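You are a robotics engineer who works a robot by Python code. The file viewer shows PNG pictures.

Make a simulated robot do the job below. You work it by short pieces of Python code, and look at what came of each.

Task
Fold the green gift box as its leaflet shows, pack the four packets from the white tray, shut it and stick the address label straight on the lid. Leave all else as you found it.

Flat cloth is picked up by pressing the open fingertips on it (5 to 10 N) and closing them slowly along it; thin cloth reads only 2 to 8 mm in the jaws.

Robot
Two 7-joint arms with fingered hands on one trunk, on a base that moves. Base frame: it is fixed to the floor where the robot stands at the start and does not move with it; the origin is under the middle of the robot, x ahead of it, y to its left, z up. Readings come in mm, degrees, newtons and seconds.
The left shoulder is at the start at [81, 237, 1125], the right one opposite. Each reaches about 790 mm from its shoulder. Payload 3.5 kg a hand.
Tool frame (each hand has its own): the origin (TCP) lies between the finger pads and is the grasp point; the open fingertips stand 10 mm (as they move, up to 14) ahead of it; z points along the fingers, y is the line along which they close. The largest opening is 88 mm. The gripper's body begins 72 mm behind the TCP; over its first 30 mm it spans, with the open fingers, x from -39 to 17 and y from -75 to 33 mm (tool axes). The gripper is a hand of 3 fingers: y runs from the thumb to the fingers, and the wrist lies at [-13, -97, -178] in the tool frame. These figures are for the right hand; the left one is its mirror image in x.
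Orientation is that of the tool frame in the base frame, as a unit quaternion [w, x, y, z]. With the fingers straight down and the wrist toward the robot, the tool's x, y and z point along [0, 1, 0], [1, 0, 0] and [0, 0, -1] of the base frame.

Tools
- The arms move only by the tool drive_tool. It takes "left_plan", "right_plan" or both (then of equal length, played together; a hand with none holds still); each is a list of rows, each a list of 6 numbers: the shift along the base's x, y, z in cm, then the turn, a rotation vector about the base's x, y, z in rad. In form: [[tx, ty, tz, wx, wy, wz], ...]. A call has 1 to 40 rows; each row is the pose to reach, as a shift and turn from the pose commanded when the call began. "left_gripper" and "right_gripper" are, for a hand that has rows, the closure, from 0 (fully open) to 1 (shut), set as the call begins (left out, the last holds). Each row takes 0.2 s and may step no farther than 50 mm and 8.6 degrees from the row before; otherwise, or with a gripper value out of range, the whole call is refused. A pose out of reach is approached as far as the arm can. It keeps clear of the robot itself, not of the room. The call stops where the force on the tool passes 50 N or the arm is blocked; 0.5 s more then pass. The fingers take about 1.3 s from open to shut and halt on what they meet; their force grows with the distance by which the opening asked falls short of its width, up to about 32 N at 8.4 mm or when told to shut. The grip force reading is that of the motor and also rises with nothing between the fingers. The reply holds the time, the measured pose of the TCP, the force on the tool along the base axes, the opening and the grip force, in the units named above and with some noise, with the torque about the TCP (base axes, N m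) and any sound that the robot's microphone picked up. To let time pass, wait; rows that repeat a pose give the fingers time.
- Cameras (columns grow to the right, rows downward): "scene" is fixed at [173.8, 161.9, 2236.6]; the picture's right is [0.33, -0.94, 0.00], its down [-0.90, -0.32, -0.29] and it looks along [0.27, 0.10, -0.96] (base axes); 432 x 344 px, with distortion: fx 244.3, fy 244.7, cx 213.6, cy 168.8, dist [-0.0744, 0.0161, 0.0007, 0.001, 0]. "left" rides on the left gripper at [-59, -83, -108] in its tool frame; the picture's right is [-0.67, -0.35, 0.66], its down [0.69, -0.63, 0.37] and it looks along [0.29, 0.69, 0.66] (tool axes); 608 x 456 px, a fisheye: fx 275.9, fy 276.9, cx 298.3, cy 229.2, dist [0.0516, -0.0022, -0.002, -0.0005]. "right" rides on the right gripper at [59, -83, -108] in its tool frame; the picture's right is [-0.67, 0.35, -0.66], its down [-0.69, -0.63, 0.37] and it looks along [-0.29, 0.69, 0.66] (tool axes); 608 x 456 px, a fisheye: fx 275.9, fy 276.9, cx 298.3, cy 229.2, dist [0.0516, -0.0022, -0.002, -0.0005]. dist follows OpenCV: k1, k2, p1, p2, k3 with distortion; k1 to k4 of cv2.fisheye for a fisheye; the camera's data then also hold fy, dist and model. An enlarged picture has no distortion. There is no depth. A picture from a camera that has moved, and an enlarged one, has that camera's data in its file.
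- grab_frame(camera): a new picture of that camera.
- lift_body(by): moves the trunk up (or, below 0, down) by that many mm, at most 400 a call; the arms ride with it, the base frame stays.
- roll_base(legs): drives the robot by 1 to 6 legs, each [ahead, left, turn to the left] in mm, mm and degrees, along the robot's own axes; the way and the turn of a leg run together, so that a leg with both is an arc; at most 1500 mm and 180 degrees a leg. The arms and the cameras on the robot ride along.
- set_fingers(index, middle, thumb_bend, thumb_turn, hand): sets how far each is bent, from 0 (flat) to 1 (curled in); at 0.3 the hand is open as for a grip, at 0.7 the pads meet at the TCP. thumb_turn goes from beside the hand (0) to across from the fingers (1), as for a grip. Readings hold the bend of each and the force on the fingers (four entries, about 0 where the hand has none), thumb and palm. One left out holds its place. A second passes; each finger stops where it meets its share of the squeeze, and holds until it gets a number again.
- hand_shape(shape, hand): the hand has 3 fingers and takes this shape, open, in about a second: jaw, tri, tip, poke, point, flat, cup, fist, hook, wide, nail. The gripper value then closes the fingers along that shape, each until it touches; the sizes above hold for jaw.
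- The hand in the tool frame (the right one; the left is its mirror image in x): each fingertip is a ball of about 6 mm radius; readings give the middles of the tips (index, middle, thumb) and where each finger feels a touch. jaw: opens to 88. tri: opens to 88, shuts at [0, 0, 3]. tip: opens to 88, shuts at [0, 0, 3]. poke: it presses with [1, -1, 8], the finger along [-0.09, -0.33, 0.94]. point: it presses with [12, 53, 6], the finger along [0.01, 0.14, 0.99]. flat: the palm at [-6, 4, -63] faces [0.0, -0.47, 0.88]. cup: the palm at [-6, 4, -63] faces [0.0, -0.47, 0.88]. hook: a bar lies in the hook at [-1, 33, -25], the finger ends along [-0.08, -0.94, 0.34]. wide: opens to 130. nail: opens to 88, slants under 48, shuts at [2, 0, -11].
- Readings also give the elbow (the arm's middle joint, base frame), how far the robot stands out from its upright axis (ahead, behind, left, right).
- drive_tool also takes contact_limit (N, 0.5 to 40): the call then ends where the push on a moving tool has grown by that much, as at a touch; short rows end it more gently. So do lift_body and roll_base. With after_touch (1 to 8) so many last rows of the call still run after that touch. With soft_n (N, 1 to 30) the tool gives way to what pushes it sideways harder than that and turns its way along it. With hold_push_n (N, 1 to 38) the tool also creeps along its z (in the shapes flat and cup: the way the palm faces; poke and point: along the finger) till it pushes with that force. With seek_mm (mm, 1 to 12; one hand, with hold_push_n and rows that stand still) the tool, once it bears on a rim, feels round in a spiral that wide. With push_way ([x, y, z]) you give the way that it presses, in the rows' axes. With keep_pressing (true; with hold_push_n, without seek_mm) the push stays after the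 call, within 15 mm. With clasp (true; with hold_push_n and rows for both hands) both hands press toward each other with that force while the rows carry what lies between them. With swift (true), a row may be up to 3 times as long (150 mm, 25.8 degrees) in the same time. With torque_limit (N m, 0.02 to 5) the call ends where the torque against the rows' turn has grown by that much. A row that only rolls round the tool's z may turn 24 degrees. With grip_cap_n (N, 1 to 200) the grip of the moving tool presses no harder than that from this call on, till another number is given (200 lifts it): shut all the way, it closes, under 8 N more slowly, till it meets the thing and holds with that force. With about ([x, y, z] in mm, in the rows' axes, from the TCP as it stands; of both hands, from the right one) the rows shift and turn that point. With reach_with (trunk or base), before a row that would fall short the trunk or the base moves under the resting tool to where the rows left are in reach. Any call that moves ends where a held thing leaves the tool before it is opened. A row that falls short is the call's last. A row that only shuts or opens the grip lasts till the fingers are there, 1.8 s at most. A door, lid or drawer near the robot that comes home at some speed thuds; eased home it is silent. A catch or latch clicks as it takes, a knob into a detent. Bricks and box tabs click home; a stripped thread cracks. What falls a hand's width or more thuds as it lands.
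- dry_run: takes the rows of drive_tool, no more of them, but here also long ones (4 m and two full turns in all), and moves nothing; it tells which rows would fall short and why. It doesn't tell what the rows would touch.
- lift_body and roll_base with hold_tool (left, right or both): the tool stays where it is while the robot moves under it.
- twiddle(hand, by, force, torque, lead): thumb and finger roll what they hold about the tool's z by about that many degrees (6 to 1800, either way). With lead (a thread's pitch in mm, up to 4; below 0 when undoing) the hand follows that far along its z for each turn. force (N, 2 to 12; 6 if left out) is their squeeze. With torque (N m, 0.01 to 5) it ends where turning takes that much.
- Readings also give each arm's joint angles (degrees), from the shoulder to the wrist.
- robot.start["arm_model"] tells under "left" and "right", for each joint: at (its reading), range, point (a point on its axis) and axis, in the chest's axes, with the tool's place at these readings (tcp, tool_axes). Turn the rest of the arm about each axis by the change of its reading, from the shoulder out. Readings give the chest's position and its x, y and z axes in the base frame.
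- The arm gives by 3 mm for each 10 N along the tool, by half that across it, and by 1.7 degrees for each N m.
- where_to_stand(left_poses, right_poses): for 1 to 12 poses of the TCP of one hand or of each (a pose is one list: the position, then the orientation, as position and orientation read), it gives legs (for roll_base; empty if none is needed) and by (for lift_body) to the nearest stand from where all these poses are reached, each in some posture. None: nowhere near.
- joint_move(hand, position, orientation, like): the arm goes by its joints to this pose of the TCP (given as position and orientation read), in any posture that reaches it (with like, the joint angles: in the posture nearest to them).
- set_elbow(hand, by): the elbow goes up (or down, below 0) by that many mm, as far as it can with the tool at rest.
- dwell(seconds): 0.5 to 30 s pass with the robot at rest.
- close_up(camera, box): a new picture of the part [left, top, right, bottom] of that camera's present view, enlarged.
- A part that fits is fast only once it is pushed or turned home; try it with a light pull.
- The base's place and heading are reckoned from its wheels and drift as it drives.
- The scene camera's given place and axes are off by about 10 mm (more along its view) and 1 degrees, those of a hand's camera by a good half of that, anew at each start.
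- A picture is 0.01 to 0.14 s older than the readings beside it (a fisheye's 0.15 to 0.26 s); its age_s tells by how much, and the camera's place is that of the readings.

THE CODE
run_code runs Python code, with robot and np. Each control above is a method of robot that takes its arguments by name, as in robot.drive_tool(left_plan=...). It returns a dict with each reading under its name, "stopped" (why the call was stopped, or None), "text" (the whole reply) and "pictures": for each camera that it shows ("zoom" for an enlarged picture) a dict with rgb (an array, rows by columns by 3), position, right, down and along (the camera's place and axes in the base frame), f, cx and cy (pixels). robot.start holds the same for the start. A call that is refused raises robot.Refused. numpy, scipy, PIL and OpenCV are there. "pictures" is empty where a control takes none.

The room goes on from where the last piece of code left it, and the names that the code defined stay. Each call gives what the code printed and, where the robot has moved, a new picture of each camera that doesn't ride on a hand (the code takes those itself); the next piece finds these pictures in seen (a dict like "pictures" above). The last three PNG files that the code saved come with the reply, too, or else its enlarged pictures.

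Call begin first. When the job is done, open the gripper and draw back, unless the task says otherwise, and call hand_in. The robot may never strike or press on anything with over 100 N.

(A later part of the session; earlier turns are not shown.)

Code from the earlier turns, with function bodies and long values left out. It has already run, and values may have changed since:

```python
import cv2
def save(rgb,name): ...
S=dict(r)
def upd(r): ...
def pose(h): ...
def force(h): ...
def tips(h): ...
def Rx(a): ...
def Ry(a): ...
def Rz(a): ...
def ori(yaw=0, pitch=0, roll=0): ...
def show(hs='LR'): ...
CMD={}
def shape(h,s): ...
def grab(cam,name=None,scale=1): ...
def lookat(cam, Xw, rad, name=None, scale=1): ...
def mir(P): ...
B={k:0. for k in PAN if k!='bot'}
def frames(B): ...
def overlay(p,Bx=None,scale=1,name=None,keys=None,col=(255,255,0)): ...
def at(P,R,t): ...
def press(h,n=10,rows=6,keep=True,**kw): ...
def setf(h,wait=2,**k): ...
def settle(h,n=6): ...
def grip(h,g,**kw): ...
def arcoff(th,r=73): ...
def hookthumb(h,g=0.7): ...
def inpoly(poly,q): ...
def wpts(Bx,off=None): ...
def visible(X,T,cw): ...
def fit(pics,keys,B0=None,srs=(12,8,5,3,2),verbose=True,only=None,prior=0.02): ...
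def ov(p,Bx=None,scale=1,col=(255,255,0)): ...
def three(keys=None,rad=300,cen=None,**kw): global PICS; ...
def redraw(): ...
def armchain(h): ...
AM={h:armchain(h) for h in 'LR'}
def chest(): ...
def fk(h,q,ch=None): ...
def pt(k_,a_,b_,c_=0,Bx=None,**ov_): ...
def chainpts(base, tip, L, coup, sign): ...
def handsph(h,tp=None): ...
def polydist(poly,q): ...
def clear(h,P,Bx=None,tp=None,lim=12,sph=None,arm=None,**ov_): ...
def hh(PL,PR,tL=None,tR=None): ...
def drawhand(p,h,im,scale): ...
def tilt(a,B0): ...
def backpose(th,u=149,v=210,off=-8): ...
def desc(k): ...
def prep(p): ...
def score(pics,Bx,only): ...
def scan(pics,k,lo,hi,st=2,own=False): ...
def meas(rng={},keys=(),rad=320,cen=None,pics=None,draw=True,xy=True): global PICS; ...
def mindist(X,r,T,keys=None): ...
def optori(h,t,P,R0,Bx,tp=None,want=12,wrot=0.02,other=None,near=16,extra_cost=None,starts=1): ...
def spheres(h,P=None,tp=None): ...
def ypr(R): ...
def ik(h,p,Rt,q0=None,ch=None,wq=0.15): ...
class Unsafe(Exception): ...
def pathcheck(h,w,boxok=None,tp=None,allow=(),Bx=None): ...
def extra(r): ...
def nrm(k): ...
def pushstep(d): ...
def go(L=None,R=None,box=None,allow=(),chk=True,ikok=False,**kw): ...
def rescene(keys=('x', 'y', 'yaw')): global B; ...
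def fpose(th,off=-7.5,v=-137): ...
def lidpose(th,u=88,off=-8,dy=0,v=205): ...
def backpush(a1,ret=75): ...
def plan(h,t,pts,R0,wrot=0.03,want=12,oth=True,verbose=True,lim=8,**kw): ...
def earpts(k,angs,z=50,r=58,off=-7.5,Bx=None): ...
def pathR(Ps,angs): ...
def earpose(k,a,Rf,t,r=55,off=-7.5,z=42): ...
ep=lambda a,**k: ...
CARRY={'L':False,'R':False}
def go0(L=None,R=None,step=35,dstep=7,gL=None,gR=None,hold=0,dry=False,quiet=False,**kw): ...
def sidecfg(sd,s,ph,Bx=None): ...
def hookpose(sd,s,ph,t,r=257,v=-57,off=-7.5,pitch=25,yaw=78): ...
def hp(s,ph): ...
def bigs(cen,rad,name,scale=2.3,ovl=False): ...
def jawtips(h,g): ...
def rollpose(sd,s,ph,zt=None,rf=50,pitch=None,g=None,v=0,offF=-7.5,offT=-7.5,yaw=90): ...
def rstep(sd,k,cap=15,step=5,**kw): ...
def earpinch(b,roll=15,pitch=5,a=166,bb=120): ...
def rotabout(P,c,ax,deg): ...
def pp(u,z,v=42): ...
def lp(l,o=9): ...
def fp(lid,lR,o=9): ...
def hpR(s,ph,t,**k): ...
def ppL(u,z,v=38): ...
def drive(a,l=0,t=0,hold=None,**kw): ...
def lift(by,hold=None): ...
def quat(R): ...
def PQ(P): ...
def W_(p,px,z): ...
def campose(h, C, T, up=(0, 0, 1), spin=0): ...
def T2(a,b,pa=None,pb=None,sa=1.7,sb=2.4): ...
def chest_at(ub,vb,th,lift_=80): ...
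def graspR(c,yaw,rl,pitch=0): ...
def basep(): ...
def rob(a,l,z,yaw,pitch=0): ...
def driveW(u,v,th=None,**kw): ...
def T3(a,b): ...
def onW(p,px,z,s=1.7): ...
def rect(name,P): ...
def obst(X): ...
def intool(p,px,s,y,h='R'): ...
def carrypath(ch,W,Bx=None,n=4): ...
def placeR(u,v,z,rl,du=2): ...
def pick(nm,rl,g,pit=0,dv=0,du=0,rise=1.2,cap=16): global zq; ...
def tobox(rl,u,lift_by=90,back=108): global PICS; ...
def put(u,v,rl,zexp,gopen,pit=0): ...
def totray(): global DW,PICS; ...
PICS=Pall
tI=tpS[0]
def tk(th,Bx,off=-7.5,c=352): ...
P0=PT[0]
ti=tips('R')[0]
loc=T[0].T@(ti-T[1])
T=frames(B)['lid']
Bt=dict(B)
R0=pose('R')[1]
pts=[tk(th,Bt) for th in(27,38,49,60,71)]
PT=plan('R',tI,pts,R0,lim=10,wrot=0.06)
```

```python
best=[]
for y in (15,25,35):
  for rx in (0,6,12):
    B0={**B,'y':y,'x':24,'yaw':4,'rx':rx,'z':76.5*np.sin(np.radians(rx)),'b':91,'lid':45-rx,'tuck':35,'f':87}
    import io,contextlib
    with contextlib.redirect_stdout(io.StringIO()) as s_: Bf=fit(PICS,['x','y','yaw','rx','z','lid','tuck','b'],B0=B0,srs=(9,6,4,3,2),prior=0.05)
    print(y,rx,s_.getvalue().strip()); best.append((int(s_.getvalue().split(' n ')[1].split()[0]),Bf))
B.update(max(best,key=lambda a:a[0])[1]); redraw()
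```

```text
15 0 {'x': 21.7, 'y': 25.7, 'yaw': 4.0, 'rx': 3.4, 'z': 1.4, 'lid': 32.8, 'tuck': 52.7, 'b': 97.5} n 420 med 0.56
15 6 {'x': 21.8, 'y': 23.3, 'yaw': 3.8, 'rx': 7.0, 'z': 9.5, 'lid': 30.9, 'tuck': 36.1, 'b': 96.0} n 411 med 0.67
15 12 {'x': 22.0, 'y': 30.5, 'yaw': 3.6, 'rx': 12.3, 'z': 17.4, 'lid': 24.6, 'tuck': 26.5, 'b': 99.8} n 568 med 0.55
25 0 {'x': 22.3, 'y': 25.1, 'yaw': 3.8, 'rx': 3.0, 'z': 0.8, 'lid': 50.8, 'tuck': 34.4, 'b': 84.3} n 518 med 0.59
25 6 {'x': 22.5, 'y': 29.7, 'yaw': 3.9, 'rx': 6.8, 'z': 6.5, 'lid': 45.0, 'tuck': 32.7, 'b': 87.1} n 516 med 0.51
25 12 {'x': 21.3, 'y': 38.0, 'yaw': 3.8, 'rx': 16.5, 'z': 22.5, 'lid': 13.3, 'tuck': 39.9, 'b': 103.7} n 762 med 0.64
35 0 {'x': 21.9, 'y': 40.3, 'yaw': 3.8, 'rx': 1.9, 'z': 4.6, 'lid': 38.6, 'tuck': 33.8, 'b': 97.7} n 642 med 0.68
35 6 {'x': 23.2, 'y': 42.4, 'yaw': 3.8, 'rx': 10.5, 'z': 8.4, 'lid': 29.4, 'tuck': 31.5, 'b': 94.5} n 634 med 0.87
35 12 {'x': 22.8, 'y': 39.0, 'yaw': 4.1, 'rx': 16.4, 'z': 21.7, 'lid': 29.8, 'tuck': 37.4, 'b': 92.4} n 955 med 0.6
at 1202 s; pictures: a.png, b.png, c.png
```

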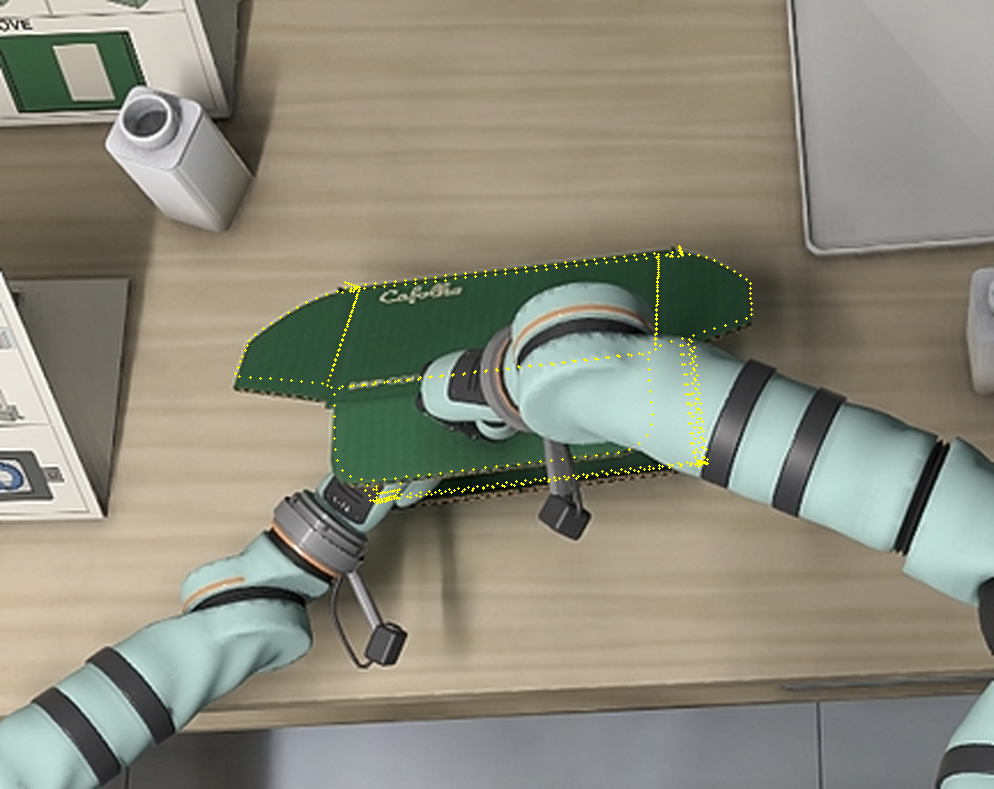

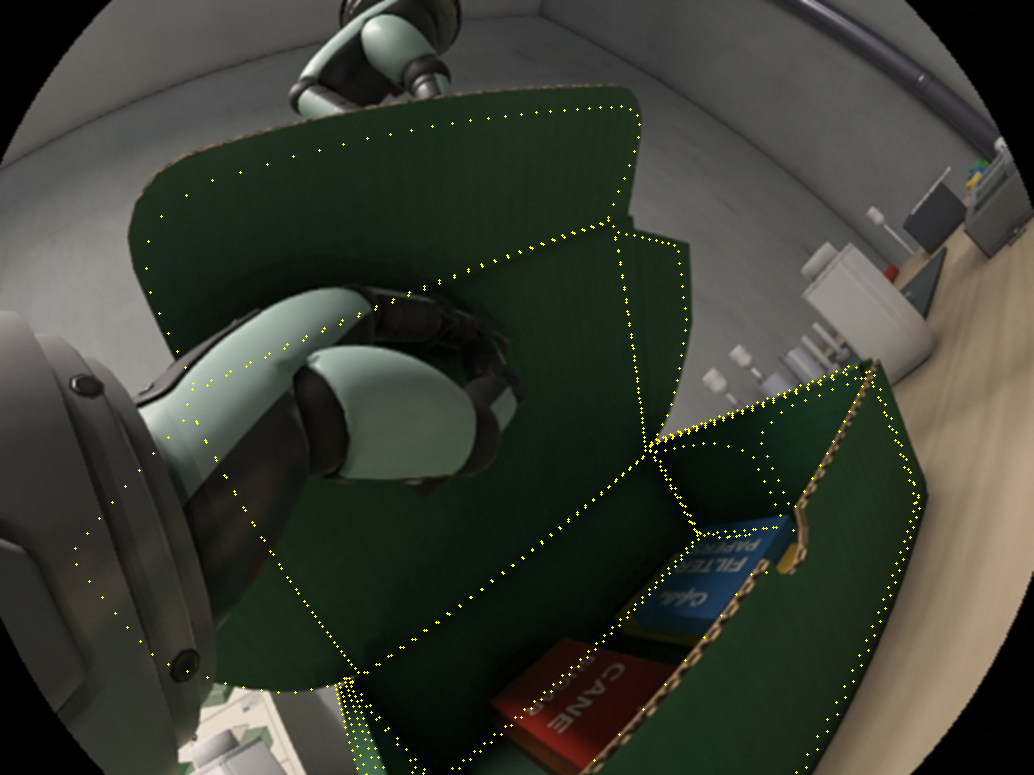

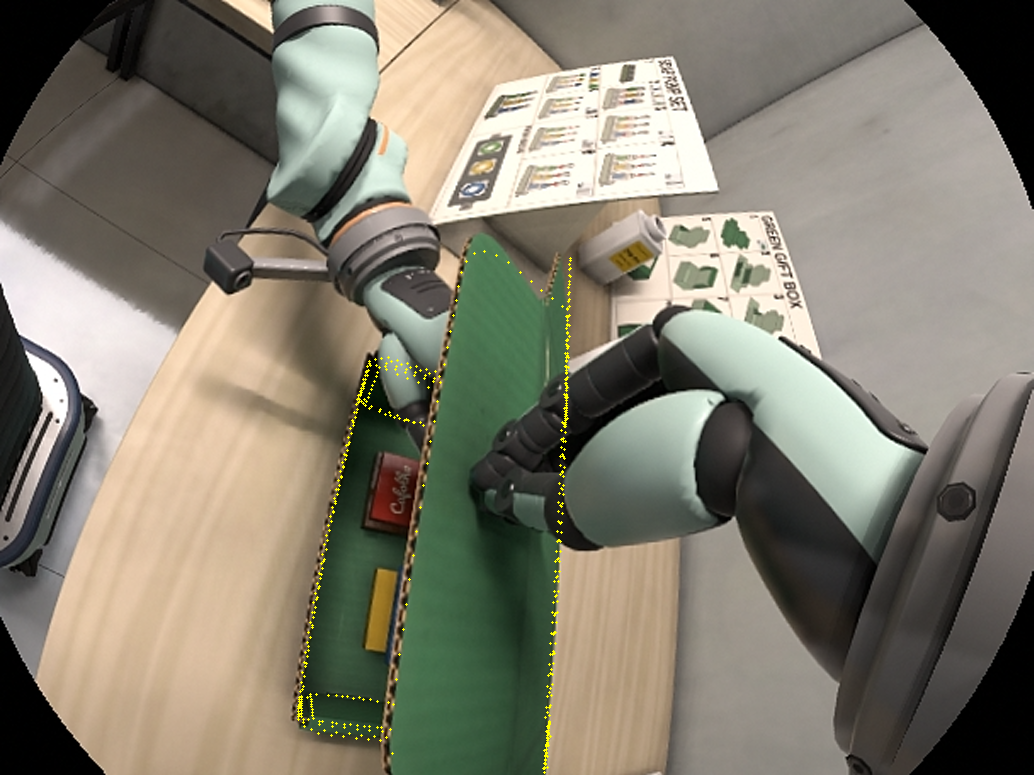

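```python
for P in PT[::-1][1:]:
    go(R=P,step=2.5,dstep=2,hold=2,box=True,quiet=True); print(force('R').round(1),force('L').round(1),S['left_finger forces'][0])
p,R=pose('R')
for d in ([0,8,8],[0,16,18],[0,22,30]):
    go(R=(p+d,R),step=2.5,hold=2,box=True,quiet=True); print(force('R').round(1),force('L').round(1),S['left_finger forces'][0])
PICS=[lookat('scene',[25,20,120],260),grab('left'),grab('right')]
for p_,n,s in zip(PICS,'abc',(2.3,1.7,1.7)): save(cv2.resize(p_['rgb'],None,fx=s,fy=s,interpolation=cv2.INTER_CUBIC),n+'.png')
```

```text
[0.9 0.8 2. ] [-0.6 -1.8 -0.3] 1.8
[-0.9  0.9  0.4] [-0.2 -0.2 -0.1] 0.1
[0.6 0.7 0.4] [-0.  -0.5  0.3] 0.0
[-0.4  0.3 -0.6] [-1.6  0.3 -0.4] 0.0
[-0.1  0.1  0.5] [0.6 0.1 0.3] 0.1
[-0.5  0.2  0.7] [-0.3  0.3 -0.2] 0.1
[-0.1 -0.5  0.3] [-0.   0.2  0.4] 0.0
at 1213 s; pictures: scene, a.png, b.png, c.png
```

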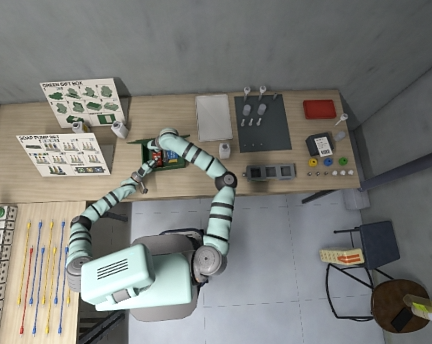

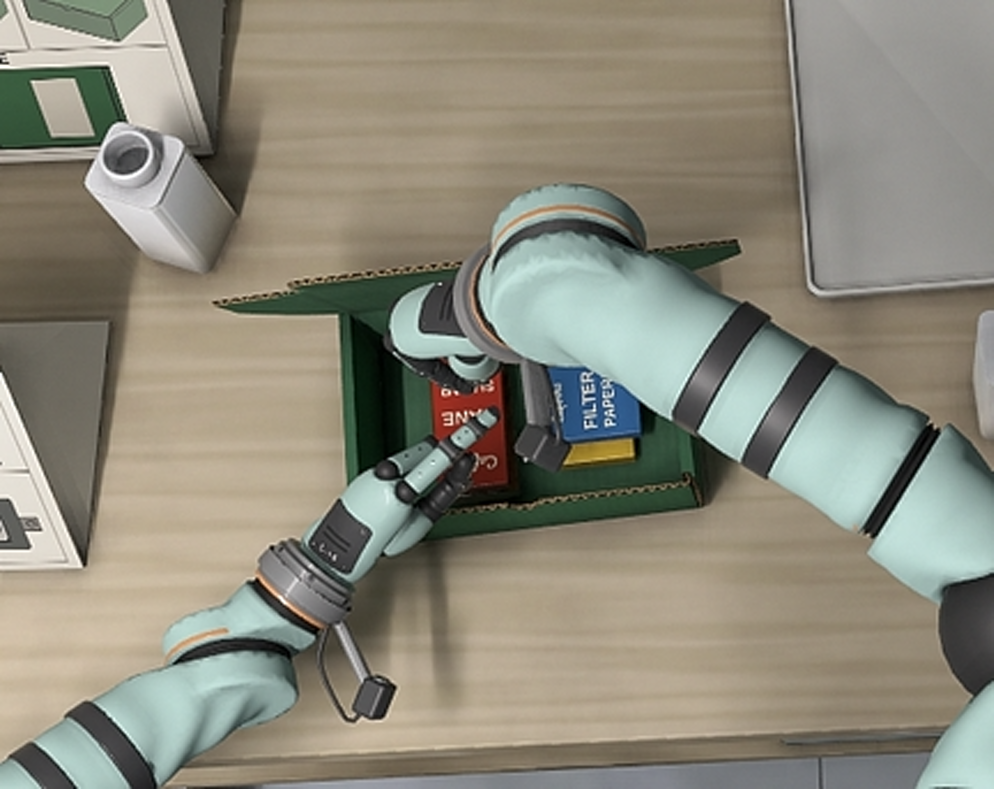

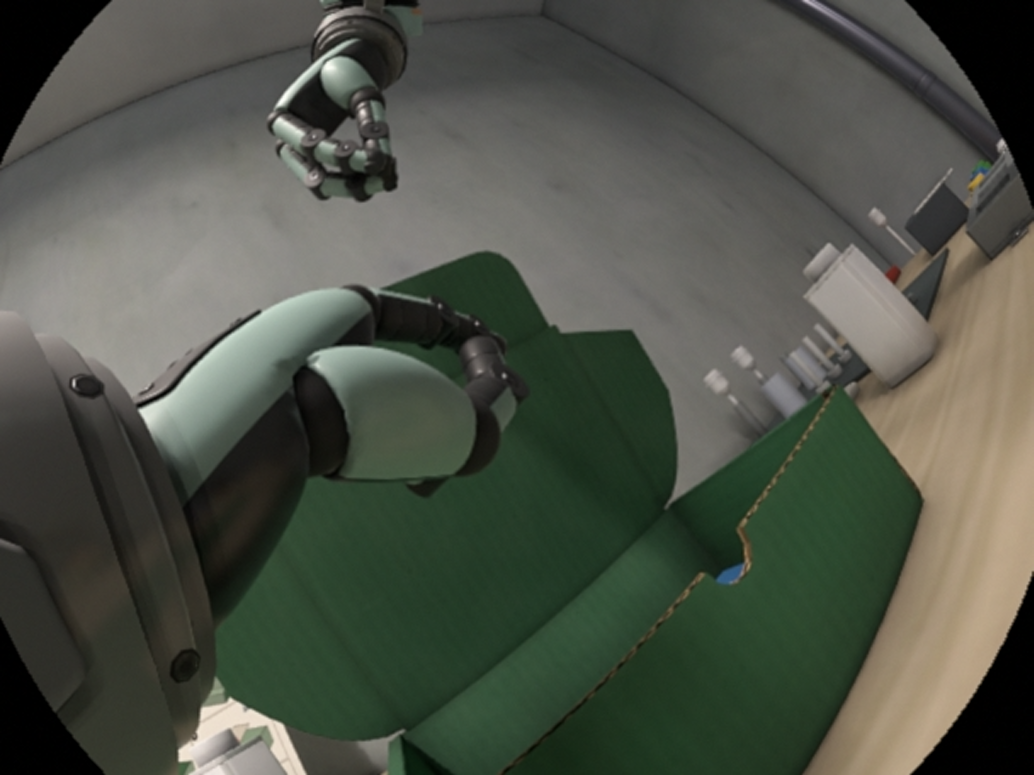

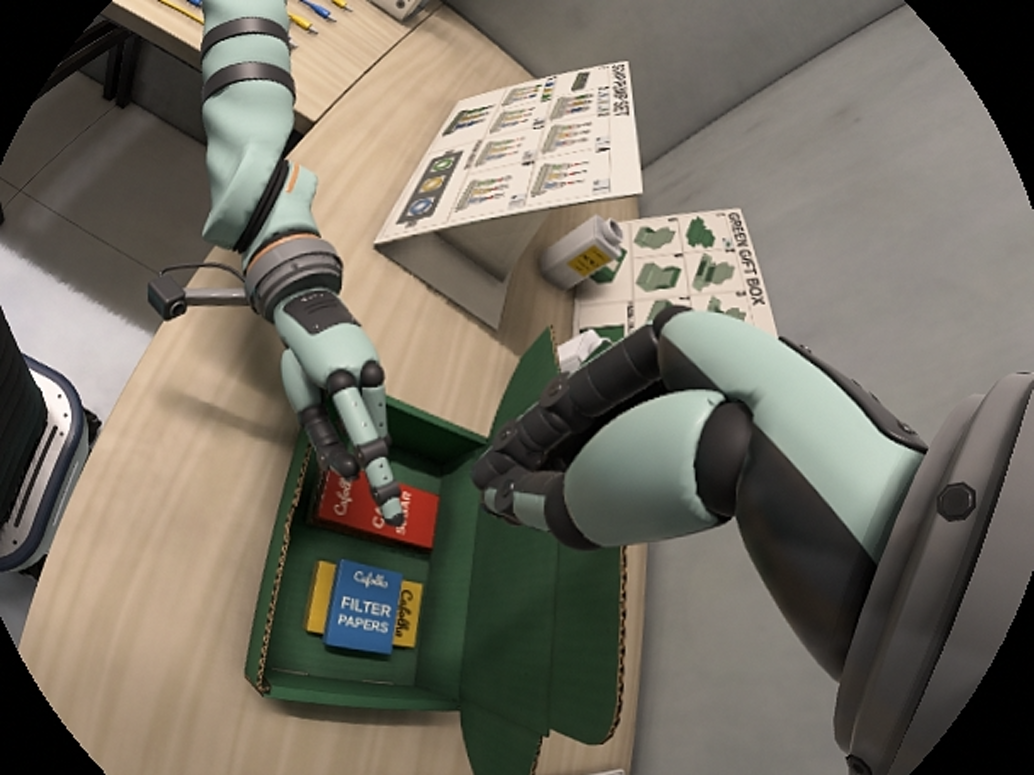

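```python
B.update(rx=0,z=0,y=40,x=22,yaw=4,b=90,lid=8,tuck=10,f=87)
meas({'y':(30,50,1),'lid':(-5,20),'tuck':(0,30)},['b','f'],pics=PICS,draw=False)
pL,RL=pose('L'); pR,RR_=pose('R')
go(L=[(pL+[-30,-50,30],RL),(np.array([-90,-60,150.]),ori(-75,20))],R=[(pR+[40,-50,10],RR_),(np.array([130,-40,150.]),ori(80,20))],step=25,hold=2)
lookat('left',pt('bot',111,0,20),90,'a.png',1.5); lookat('right',pt('bot',-111,0,20),90,'b.png',1.5); bigs(pt('bot',0,0,30),170,'c.png')
```

```text
scan y 44.0 200.1 med 159.2
 scan lid 17.0 42.3 med 12.8
 scan tuck 8.0 13.2 med 5.3
{'x': 22.2, 'y': 43.6, 'yaw': 3.6, 'lid': 16.4, 'tuck': 7.9, 'b': 90.2, 'f': 88.3} n 1148 med 0.89
L p [-87.1 -59.8 149.7] y [0.91 0.24 0.34] z [ 0.33  0.09 -0.94] F [ 0.1 -0.3  1. ] w 0.0 gf 0.0 ff [0.1, 0.0, 0.0, 0.0, 0.0, 0.0] el [-339. -271.  486.] q [  94   47 -127   82   28   37   43]
R p [130.9 -40.5 150.9] y [-0.92  0.17  0.34] z [-0.34  0.06 -0.94] F [ 0.9 -0.  -0.1] w 0.1 gf 9.3 ff [0.0, 0.0, 0.0, 0.1, 0.0, 0.0] el [ 416. -313.  295.] q [ 46  42 -41  76 125 -66 -44]
at 1216 s; pictures: scene, a.png, b.png, c.png
```

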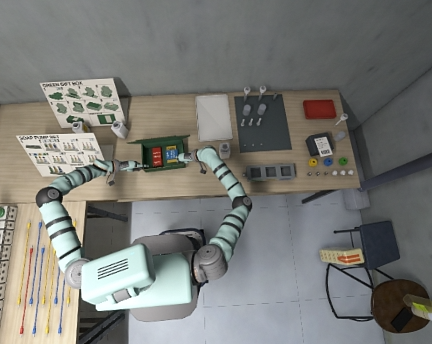

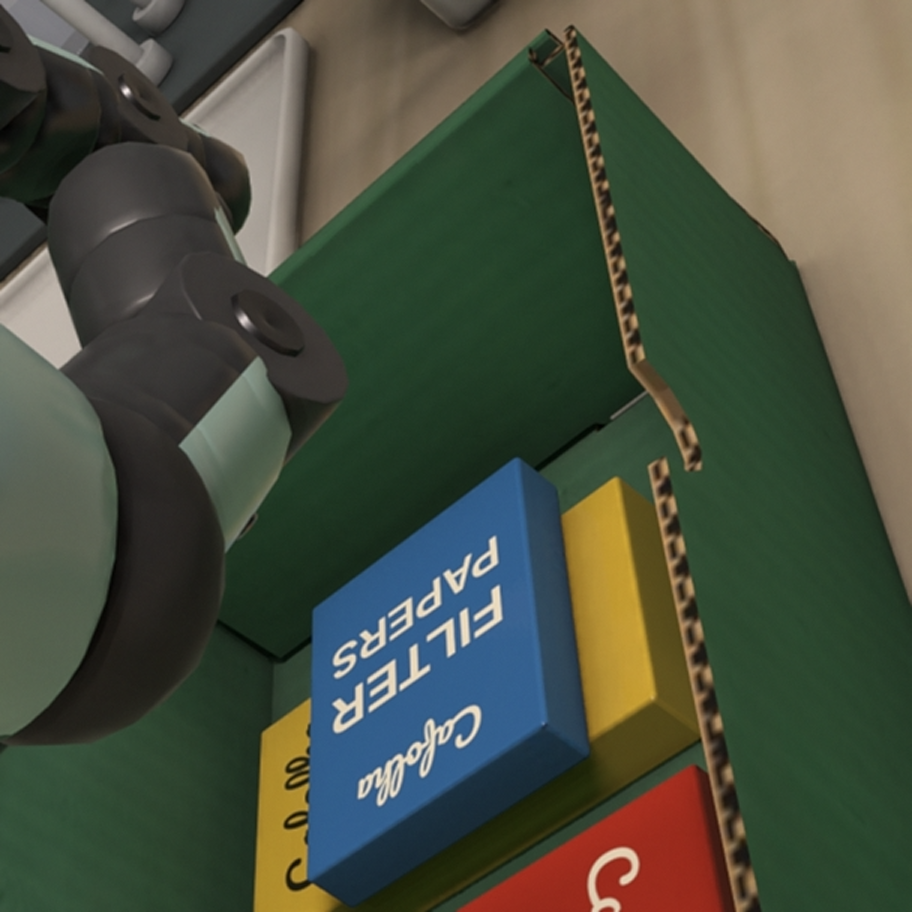

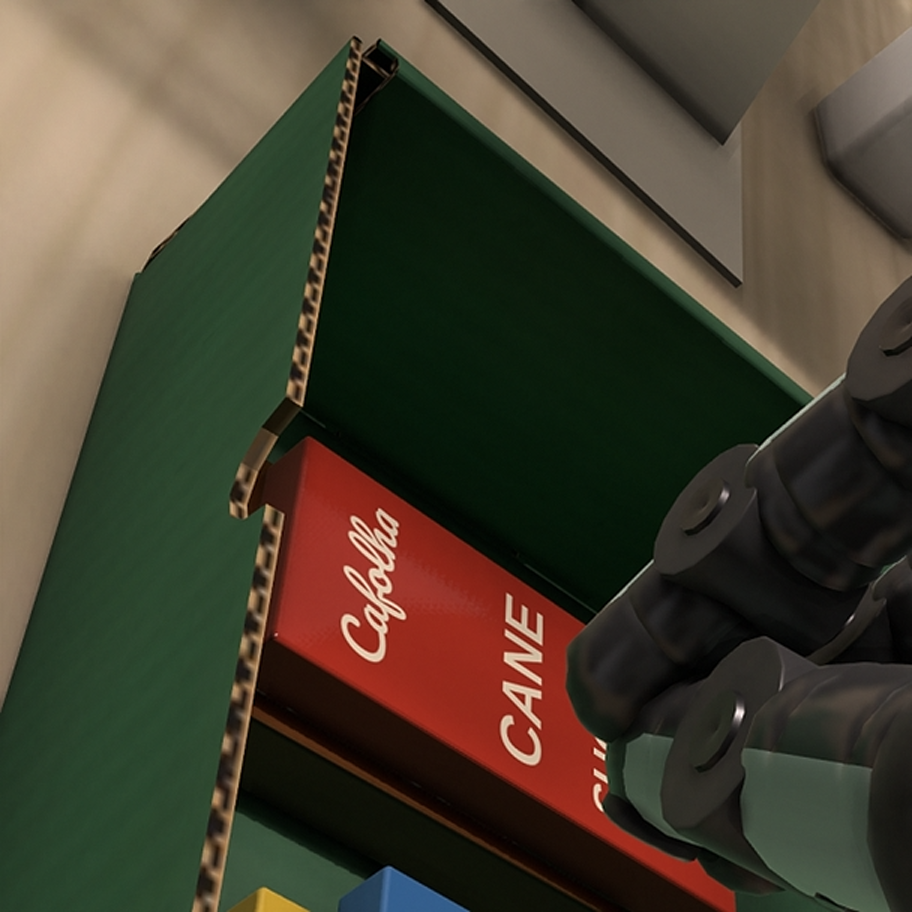

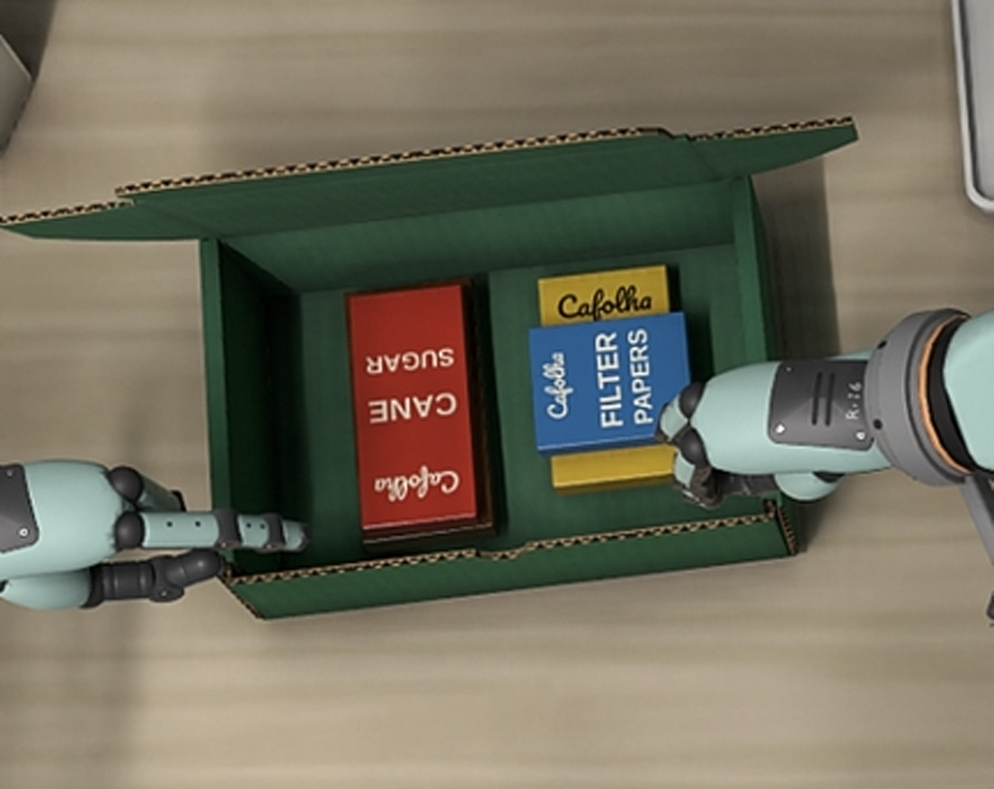

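```python
go(L=(np.array([-110,-90,160.]),ori(-75,10)),step=25,quiet=True)
r=upd(robot.set_elbow(hand='left',by=-190)); CMD.clear(); extra(r); show('L')
shape('L','jaw'); settle('L')
def wallpose(h,v=-30,z=38,rl=8):
    sx=1 if h=='R' else -1
    return (pt('bot',sx*114.3,v,z-1.5),Rz(B['yaw'])@Rx(rl)@ori(sx*90,0))
WL,WR=wallpose('L'),wallpose('R')
for h,P in (('L',WL),('R',WR)):
    q,e,er,J=ik(h,*P,None); print(h,round(e),q.round(),{k:v for k,v in clear(h,P,tp=jawtips(h,0.65),arm=J,lim=25).items() if k[0] not in 'sie' })
go(L=(WL[0]+[0,-12,75],WL[1]),R=(WR[0]+[0,-12,75],WR[1]),gL=0.65,gR=0.65,step=25,hold=3)
meas({},['b','lid','tuck'],rad=250,draw=False)
WL,WR=wallpose('L'),wallpose('R')
WALLS=['sL','iL','tL','eFL','eBL','sR','iR','tR','eFR','eBR']
go(L=WL,R=WR,box=WALLS,step=12,hold=1,contact_limit=5)
```

```text
L p [-105.7  -91.2  159.6] y [0.95 0.26 0.17] z [ 0.17  0.04 -0.98] F [-0.7 -0.4  0. ] w 0.0 gf 0.0 ff [0.0, 0.1, 0.0, 0.1, 0.0, 0.1] el [-412. -340.  348.] q [ 53  53 -56  93 -93  56 122]
L tips [[-5.1, 48.7, 2.3], [9.3, 49.6, 2.5], [-0.4, -50.0, 0.4]] [0.3, 0.3, 0.33, 0.97] 87.5
L 0 [ 62.  21. -61.  34. -91.  65.  76.] {'tL:thb': 11, 'tL:th': 13, 'tL:ix': 22, 'tL:thT': 23, 'tL:mid': 25}
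R 0 [ 66.  15. -47.  13. 122. -77. -82.] {'tR:thb': 10, 'tR:th': 12, 'tR:thT': 22, 'tR:ix': 23}
L p [-89.8  -2.1 113.7] y [1.   0.06 0.  ] z [-0.    0.14 -0.99] F [ 0.6 -0.2  0.4] w 31.7 gf 0.2 ff [0.1, 0.0, 0.0, 0.1, 0.1, 0.0] el [-315. -277.  347.] q [ 65  34 -64  58 -93  65  94]
R p [138.4   7.8 111.9] y [-1.   -0.06  0.  ] z [-0.01  0.14 -0.99] F [-1.1  0.7 -0.5] w 28.0 gf 0.1 ff [0.0, 0.0, 0.1, 0.0, 0.1, 0.1] el [ 349. -265.  326.] q [ 60  32 -50  54 118 -78 -54]
{'x': 20.1, 'y': 43.4, 'yaw': 4.0, 'b': 89.8, 'lid': 16.5, 'tuck': 8.9} n 1259 med 0.71
L p [-92.5   4.7  37.1] y [ 1.    0.07 -0.  ] z [-0.01  0.14 -0.99] F [ 0.   0.6 -0.3] w 32.0 gf 0.0 ff [0.0, 0.1, 0.0, 0.0, 0.0, 0.1] el [-264. -274.  313.] q [ 62  24 -63  38 -89  63  79]
R p [135.8  21.8  37.5] y [-1.   -0.07  0.  ] z [-0.01  0.14 -0.99] F [-0.  -0.1  0.4] w 28.0 gf 0.0 ff [0.1, 0.1, 0.0, 0.0, 0.0, 0.0] el [ 267. -256.  315.] q [ 63  17 -45  20 119 -77 -78]
at 1227 s; pictures: scene, 1640_zoom.png
```

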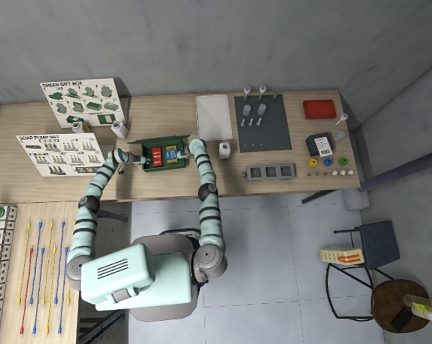

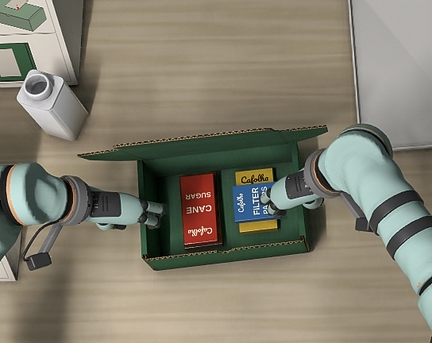

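```python
print(AM['L'][1])
go(L=(None,None),R=(None,None),gL=1.0,gR=1.0,hold=8,box=True,grip_cap_n=14,quiet=True)
c=np.array([B['x'],B['y'],0]); d=np.array([27-B['x'],-70-B['y'],0]); dy=-B['yaw']
PLt=rotabout(pose('L'),c,[0,0,1],dy); PRt=rotabout(pose('R'),c,[0,0,1],dy)
CARRY.update(L=True,R=True)
go(L=(PLt[0]+d,PLt[1]),R=(PRt[0]+d,PRt[1]),box=True,step=10,hold=2); CARRY.update(L=False,R=False)
B.update(x=27,y=-70,yaw=0)
go(R=(None,None),gR=0.65,hold=5,box=True,quiet=True)
pR,RR_=pose('R'); go(R=[(pR+[0,-10,75],RR_),(pR+[0,-60,130],ori(55,20))],box=WALLS,step=20,hold=1,quiet=True)
go(L=(None,None),gL=1.0,hold=3,box=True,grip_cap_n=28,quiet=True)
press('L',10,8,push_way=[0,0,-1])
meas({},['b','lid','tuck','f'],rad=250)
```

```text
[[ -66.  170.]
 [ -23.  147.]
 [-147.  147.]
 [   2.  144.]
 [-164.  164.]
 [-164.  164.]
 [-172.  172.]]
L p [ -86.8 -103.1   36.7] y [ 1.  0. -0.] z [-0.    0.14 -0.99] F [ 1.2 -0.2  0.6] w 5.9 gf 14.3 ff [9.6, 4.3, 0.0, 0.0, 11.4, 0.0] el [-366. -321.  305.] q [  52   42  -68   82 -100   52  107]
R p [139.2 -99.4  37.6] y [-1.    0.    0.01] z [-0.01  0.13 -0.99] F [-2.7  0.3 -1. ] w 3.9 gf 14.2 ff [11.7, 2.9, 0.0, 0.1, 12.4, 0.0] el [ 421. -333.  274.] q [ 43  42 -54  84 102 -60 -42]
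L p [ -86.1 -101.3   36.9] y [ 1.  0. -0.] z [-0.    0.14 -0.99] F [-2.8 -0.7 10.7] w 4.1 gf 28.2 ff [17.9, 8.3, 0.0, 0.0, 28.3, 0.0] el [-363. -320.  305.] q [  52   42  -68   80 -100   52  106]
{'x': 28.5, 'y': -71.3, 'yaw': 0.1, 'b': 88.5, 'lid': 19.4, 'tuck': -1.5, 'f': 89.0} n 1319 med 0.81
at 1243 s; pictures: scene, a.png, b.png, c.png
```

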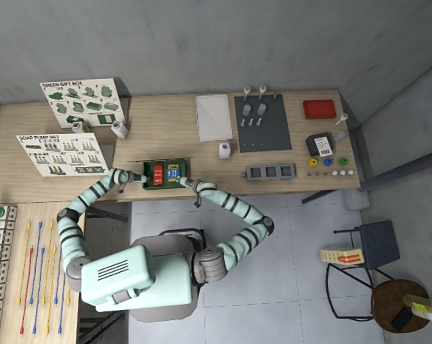

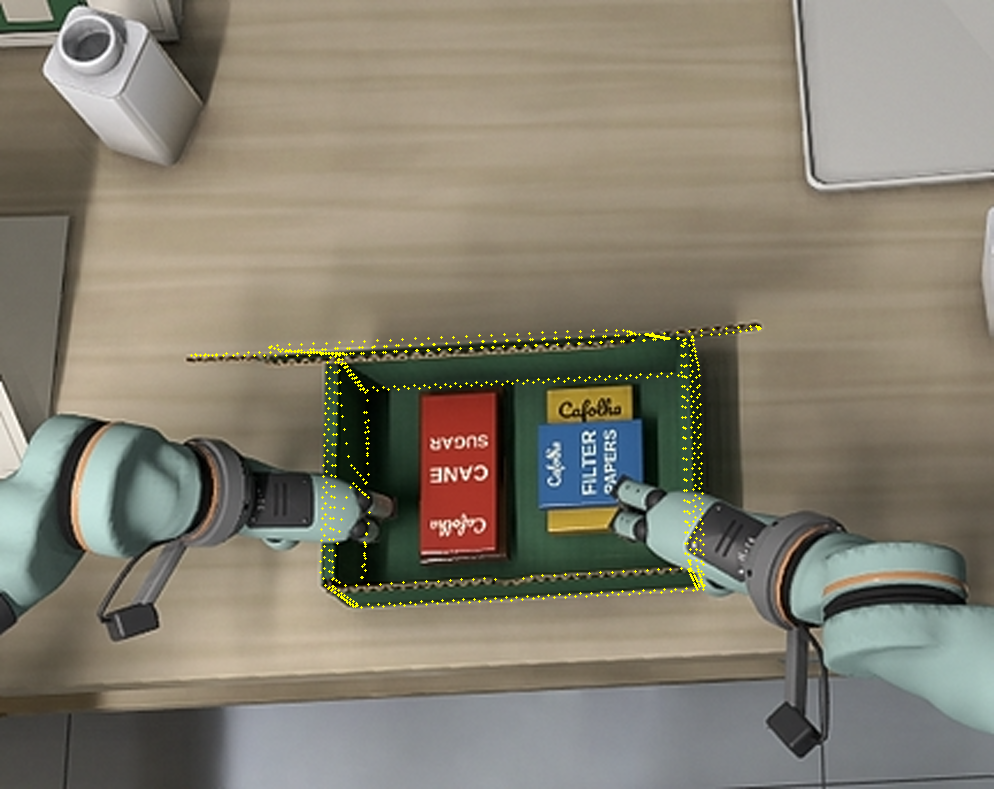

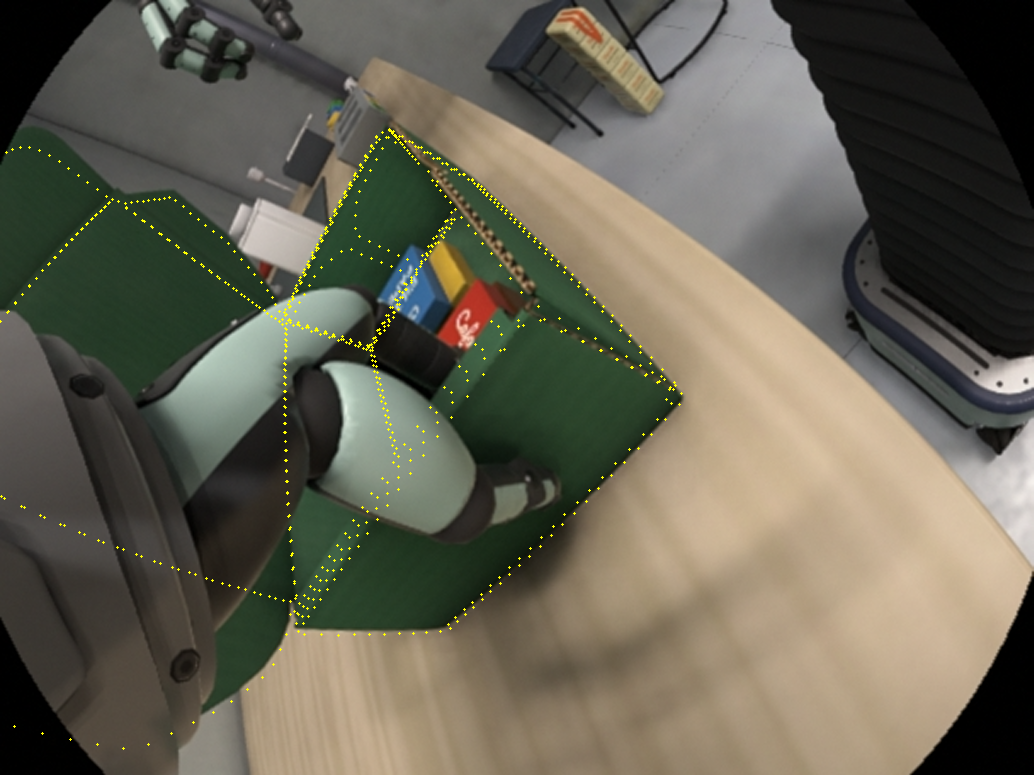

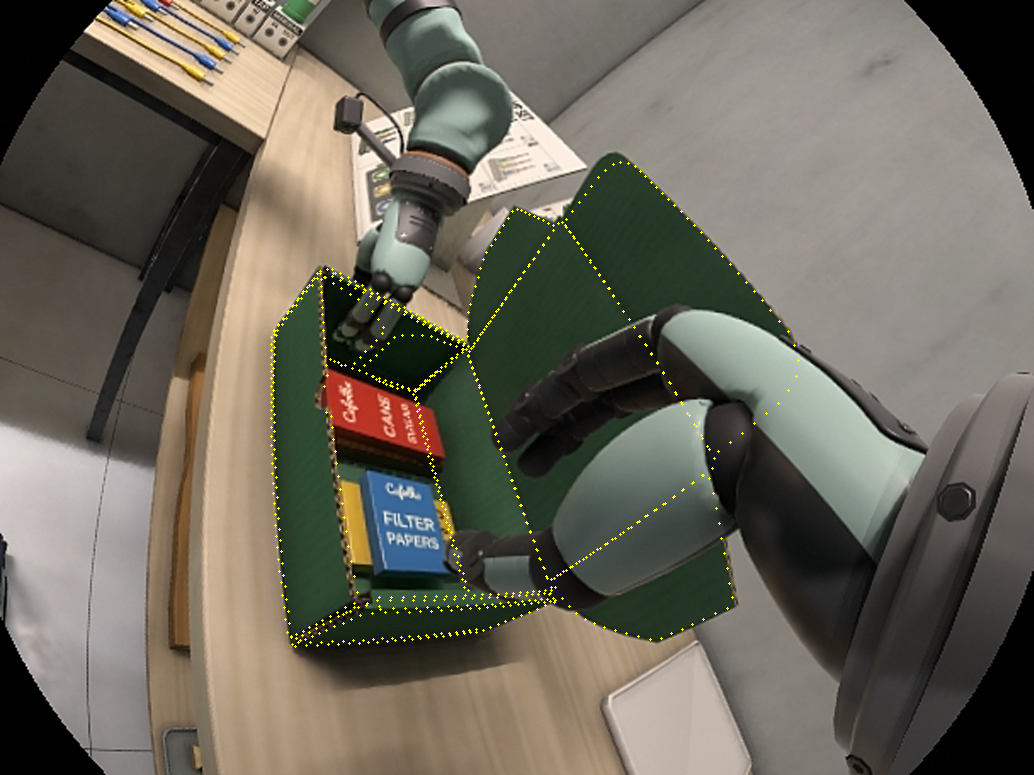

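```python
B.update(b=90,lid=17,tuck=8.5)
def tuckpose(tot,th,lead,c=350,u=12,b=None):
    Bx={**B,'b':np.clip(tot-3,85,90) if b is None else b,'tuck':th}; Bx['lid']=tot-Bx['b']
    X=pt('tuck',u,c,0,Bx=Bx); pitch=(tot-90)+th+lead
    return at(X,ori(B['yaw'],pitch),[0,0,3]),Bx
TS=[(107,8.5,0),(103,12,12),(98,20,22),(94,32,22),(91,45,18),(89,60,10),(88,75,2),(87,88,-6),(87,101,-14)]
q=None; tpC=jawtips('R',0.97)
for k in TS:
    P,Bx=tuckpose(*k); q,e,er,J=ik('R',*P,q)
    print(k,round(e),round(np.linalg.norm(J[5]-J[1])),q.round(),J[3].round(),hh(pose('L'),P)[0],{a:v for a,v in clear('R',P,Bx,tp=tpC,arm=J,lim=20).items() if not a.startswith('tuck')})
```

```text
(107, 8.5, 0) 0 380 [  37.    1.  -29.  111.   15. -109.   71.] [ 229. -354.  198.] 154 {}
(103, 12, 12) 0 377 [ 36.   8. -37. 112.   3. -97.  76.] [ 264. -353.  196.] 142 {}
(98, 20, 22) 0 386 [ 35.  14. -45. 110. -13. -86.  85.] [ 294. -352.  198.] 127 {}
(94, 32, 22) 0 398 [ 35.  17. -49. 107. -25. -82.  93.] [ 305. -353.  200.] 113 {}
(91, 45, 18) 0 411 [ 35.  18. -52. 103. -34. -79. 101.] [ 311. -353.  200.] 100 {}
(89, 60, 10) 0 426 [ 35.  18. -55.  99. -43. -79. 109.] [ 313. -355.  199.] 90 {}
(88, 75, 2) 0 445 [ 35.  18. -58.  93. -52. -80. 118.] [ 312. -357.  197.] 74 {}
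(87, 88, -6) 0 461 [ 35.  17. -60.  88. -58. -82. 125.] [ 308. -358.  196.] 58 {}
(87, 101, -14) 0 483 [ 35.  16. -62.  81. -64. -85. 134.] [ 299. -358.  194.] 41 {}
at 1243 s; pictures: none, as the robot has not moved
```

```python
P0,_=tuckpose(*TS[0]); ap=(P0[0]-P0[1][:,2]*55,P0[1])
go(R=[(np.array([110,-140,290.]),ori(28,22)),ap],gR=0.55,step=25,hold=1,quiet=True)
zt_=lookat('right',pt('tuck',12,360,0),110,'d.png')
go(R=P0,box=['tuck'],step=10,hold=1,contact_limit=4,quiet=True)
go(R=(None,None),gR=1.0,hold=8,grip_cap_n=200,box=['tuck']); print(S['right_fingertips'])
CARRY['R']=True
for k in TS[1:5]:
    P,Bx=tuckpose(*k); go(R=P,step=4,dstep=3,hold=2,box=['tuck','lid'],quiet=True); B.update(Bx)
    print(k,force('R').round(1),S['right_finger forces'],S['right_fingertips'],force('L').round(1))
meas({'lid':(-8,15),'tuck':(20,60)},['b'],rad=260,cen=[25,-40,150])
```

```text
R p [ 42.2 -62.6 268.4] y [-0.    0.9   0.43] z [ 0.    0.43 -0.9 ] F [-0.5  0.4 -0.2] w 0.0 gf 32.0 ff [20.1, 10.0, 0.1, 0.1, 30.0, 0.1] el [ 317. -280.  285.] q [  54   24  -50  113   40 -119  106]
[[5.4, 2.2, 3.3], [-10.6, 3.1, 2.4], [-0.6, -5.6, 2.4]]
(103, 12, 12) [ 3.4 -3.2  4.4] [22.8, 10.6, 0.0, 0.0, 33.8, 0.1] [[5.0, 3.3, 3.9], [-9.1, 3.0, 2.6], [-0.1, -5.9, 0.8]] [-1.6  1.   9.3]
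(98, 20, 22) [ 1.9 -1.3  1.1] [25.0, 10.6, 0.0, 0.0, 37.0, 0.1] [[5.0, 3.3, 3.9], [-9.1, 4.5, 3.3], [-0.1, -5.9, 0.8]] [-0.7  1.8  9.4]
(94, 32, 22) [-0.7 -2.   3.1] [25.3, 11.6, 0.1, 0.0, 37.3, 0.0] [[5.0, 3.3, 3.9], [-9.1, 4.5, 3.3], [-0.1, -5.9, 0.8]] [-0.5  1.8  9.5]
(91, 45, 18) [ 2.3 -3.7  7.3] [23.2, 12.5, 0.0, 0.0, 33.2, 0.1] [[5.0, 3.3, 3.9], [-9.1, 4.5, 3.3], [-0.2, -5.2, 1.5]] [-1.3  3.2  8.5]
 scan lid 2.0 42.9 med 25.8
 scan tuck 46.0 21.2 med 11.4
{'x': 27.8, 'y': -65.9, 'yaw': 2.6, 'lid': 11.0, 'tuck': 38.5, 'b': 84.9} n 1097 med 0.78
at 1256 s; pictures: scene, a.png, b.png, c.png
```

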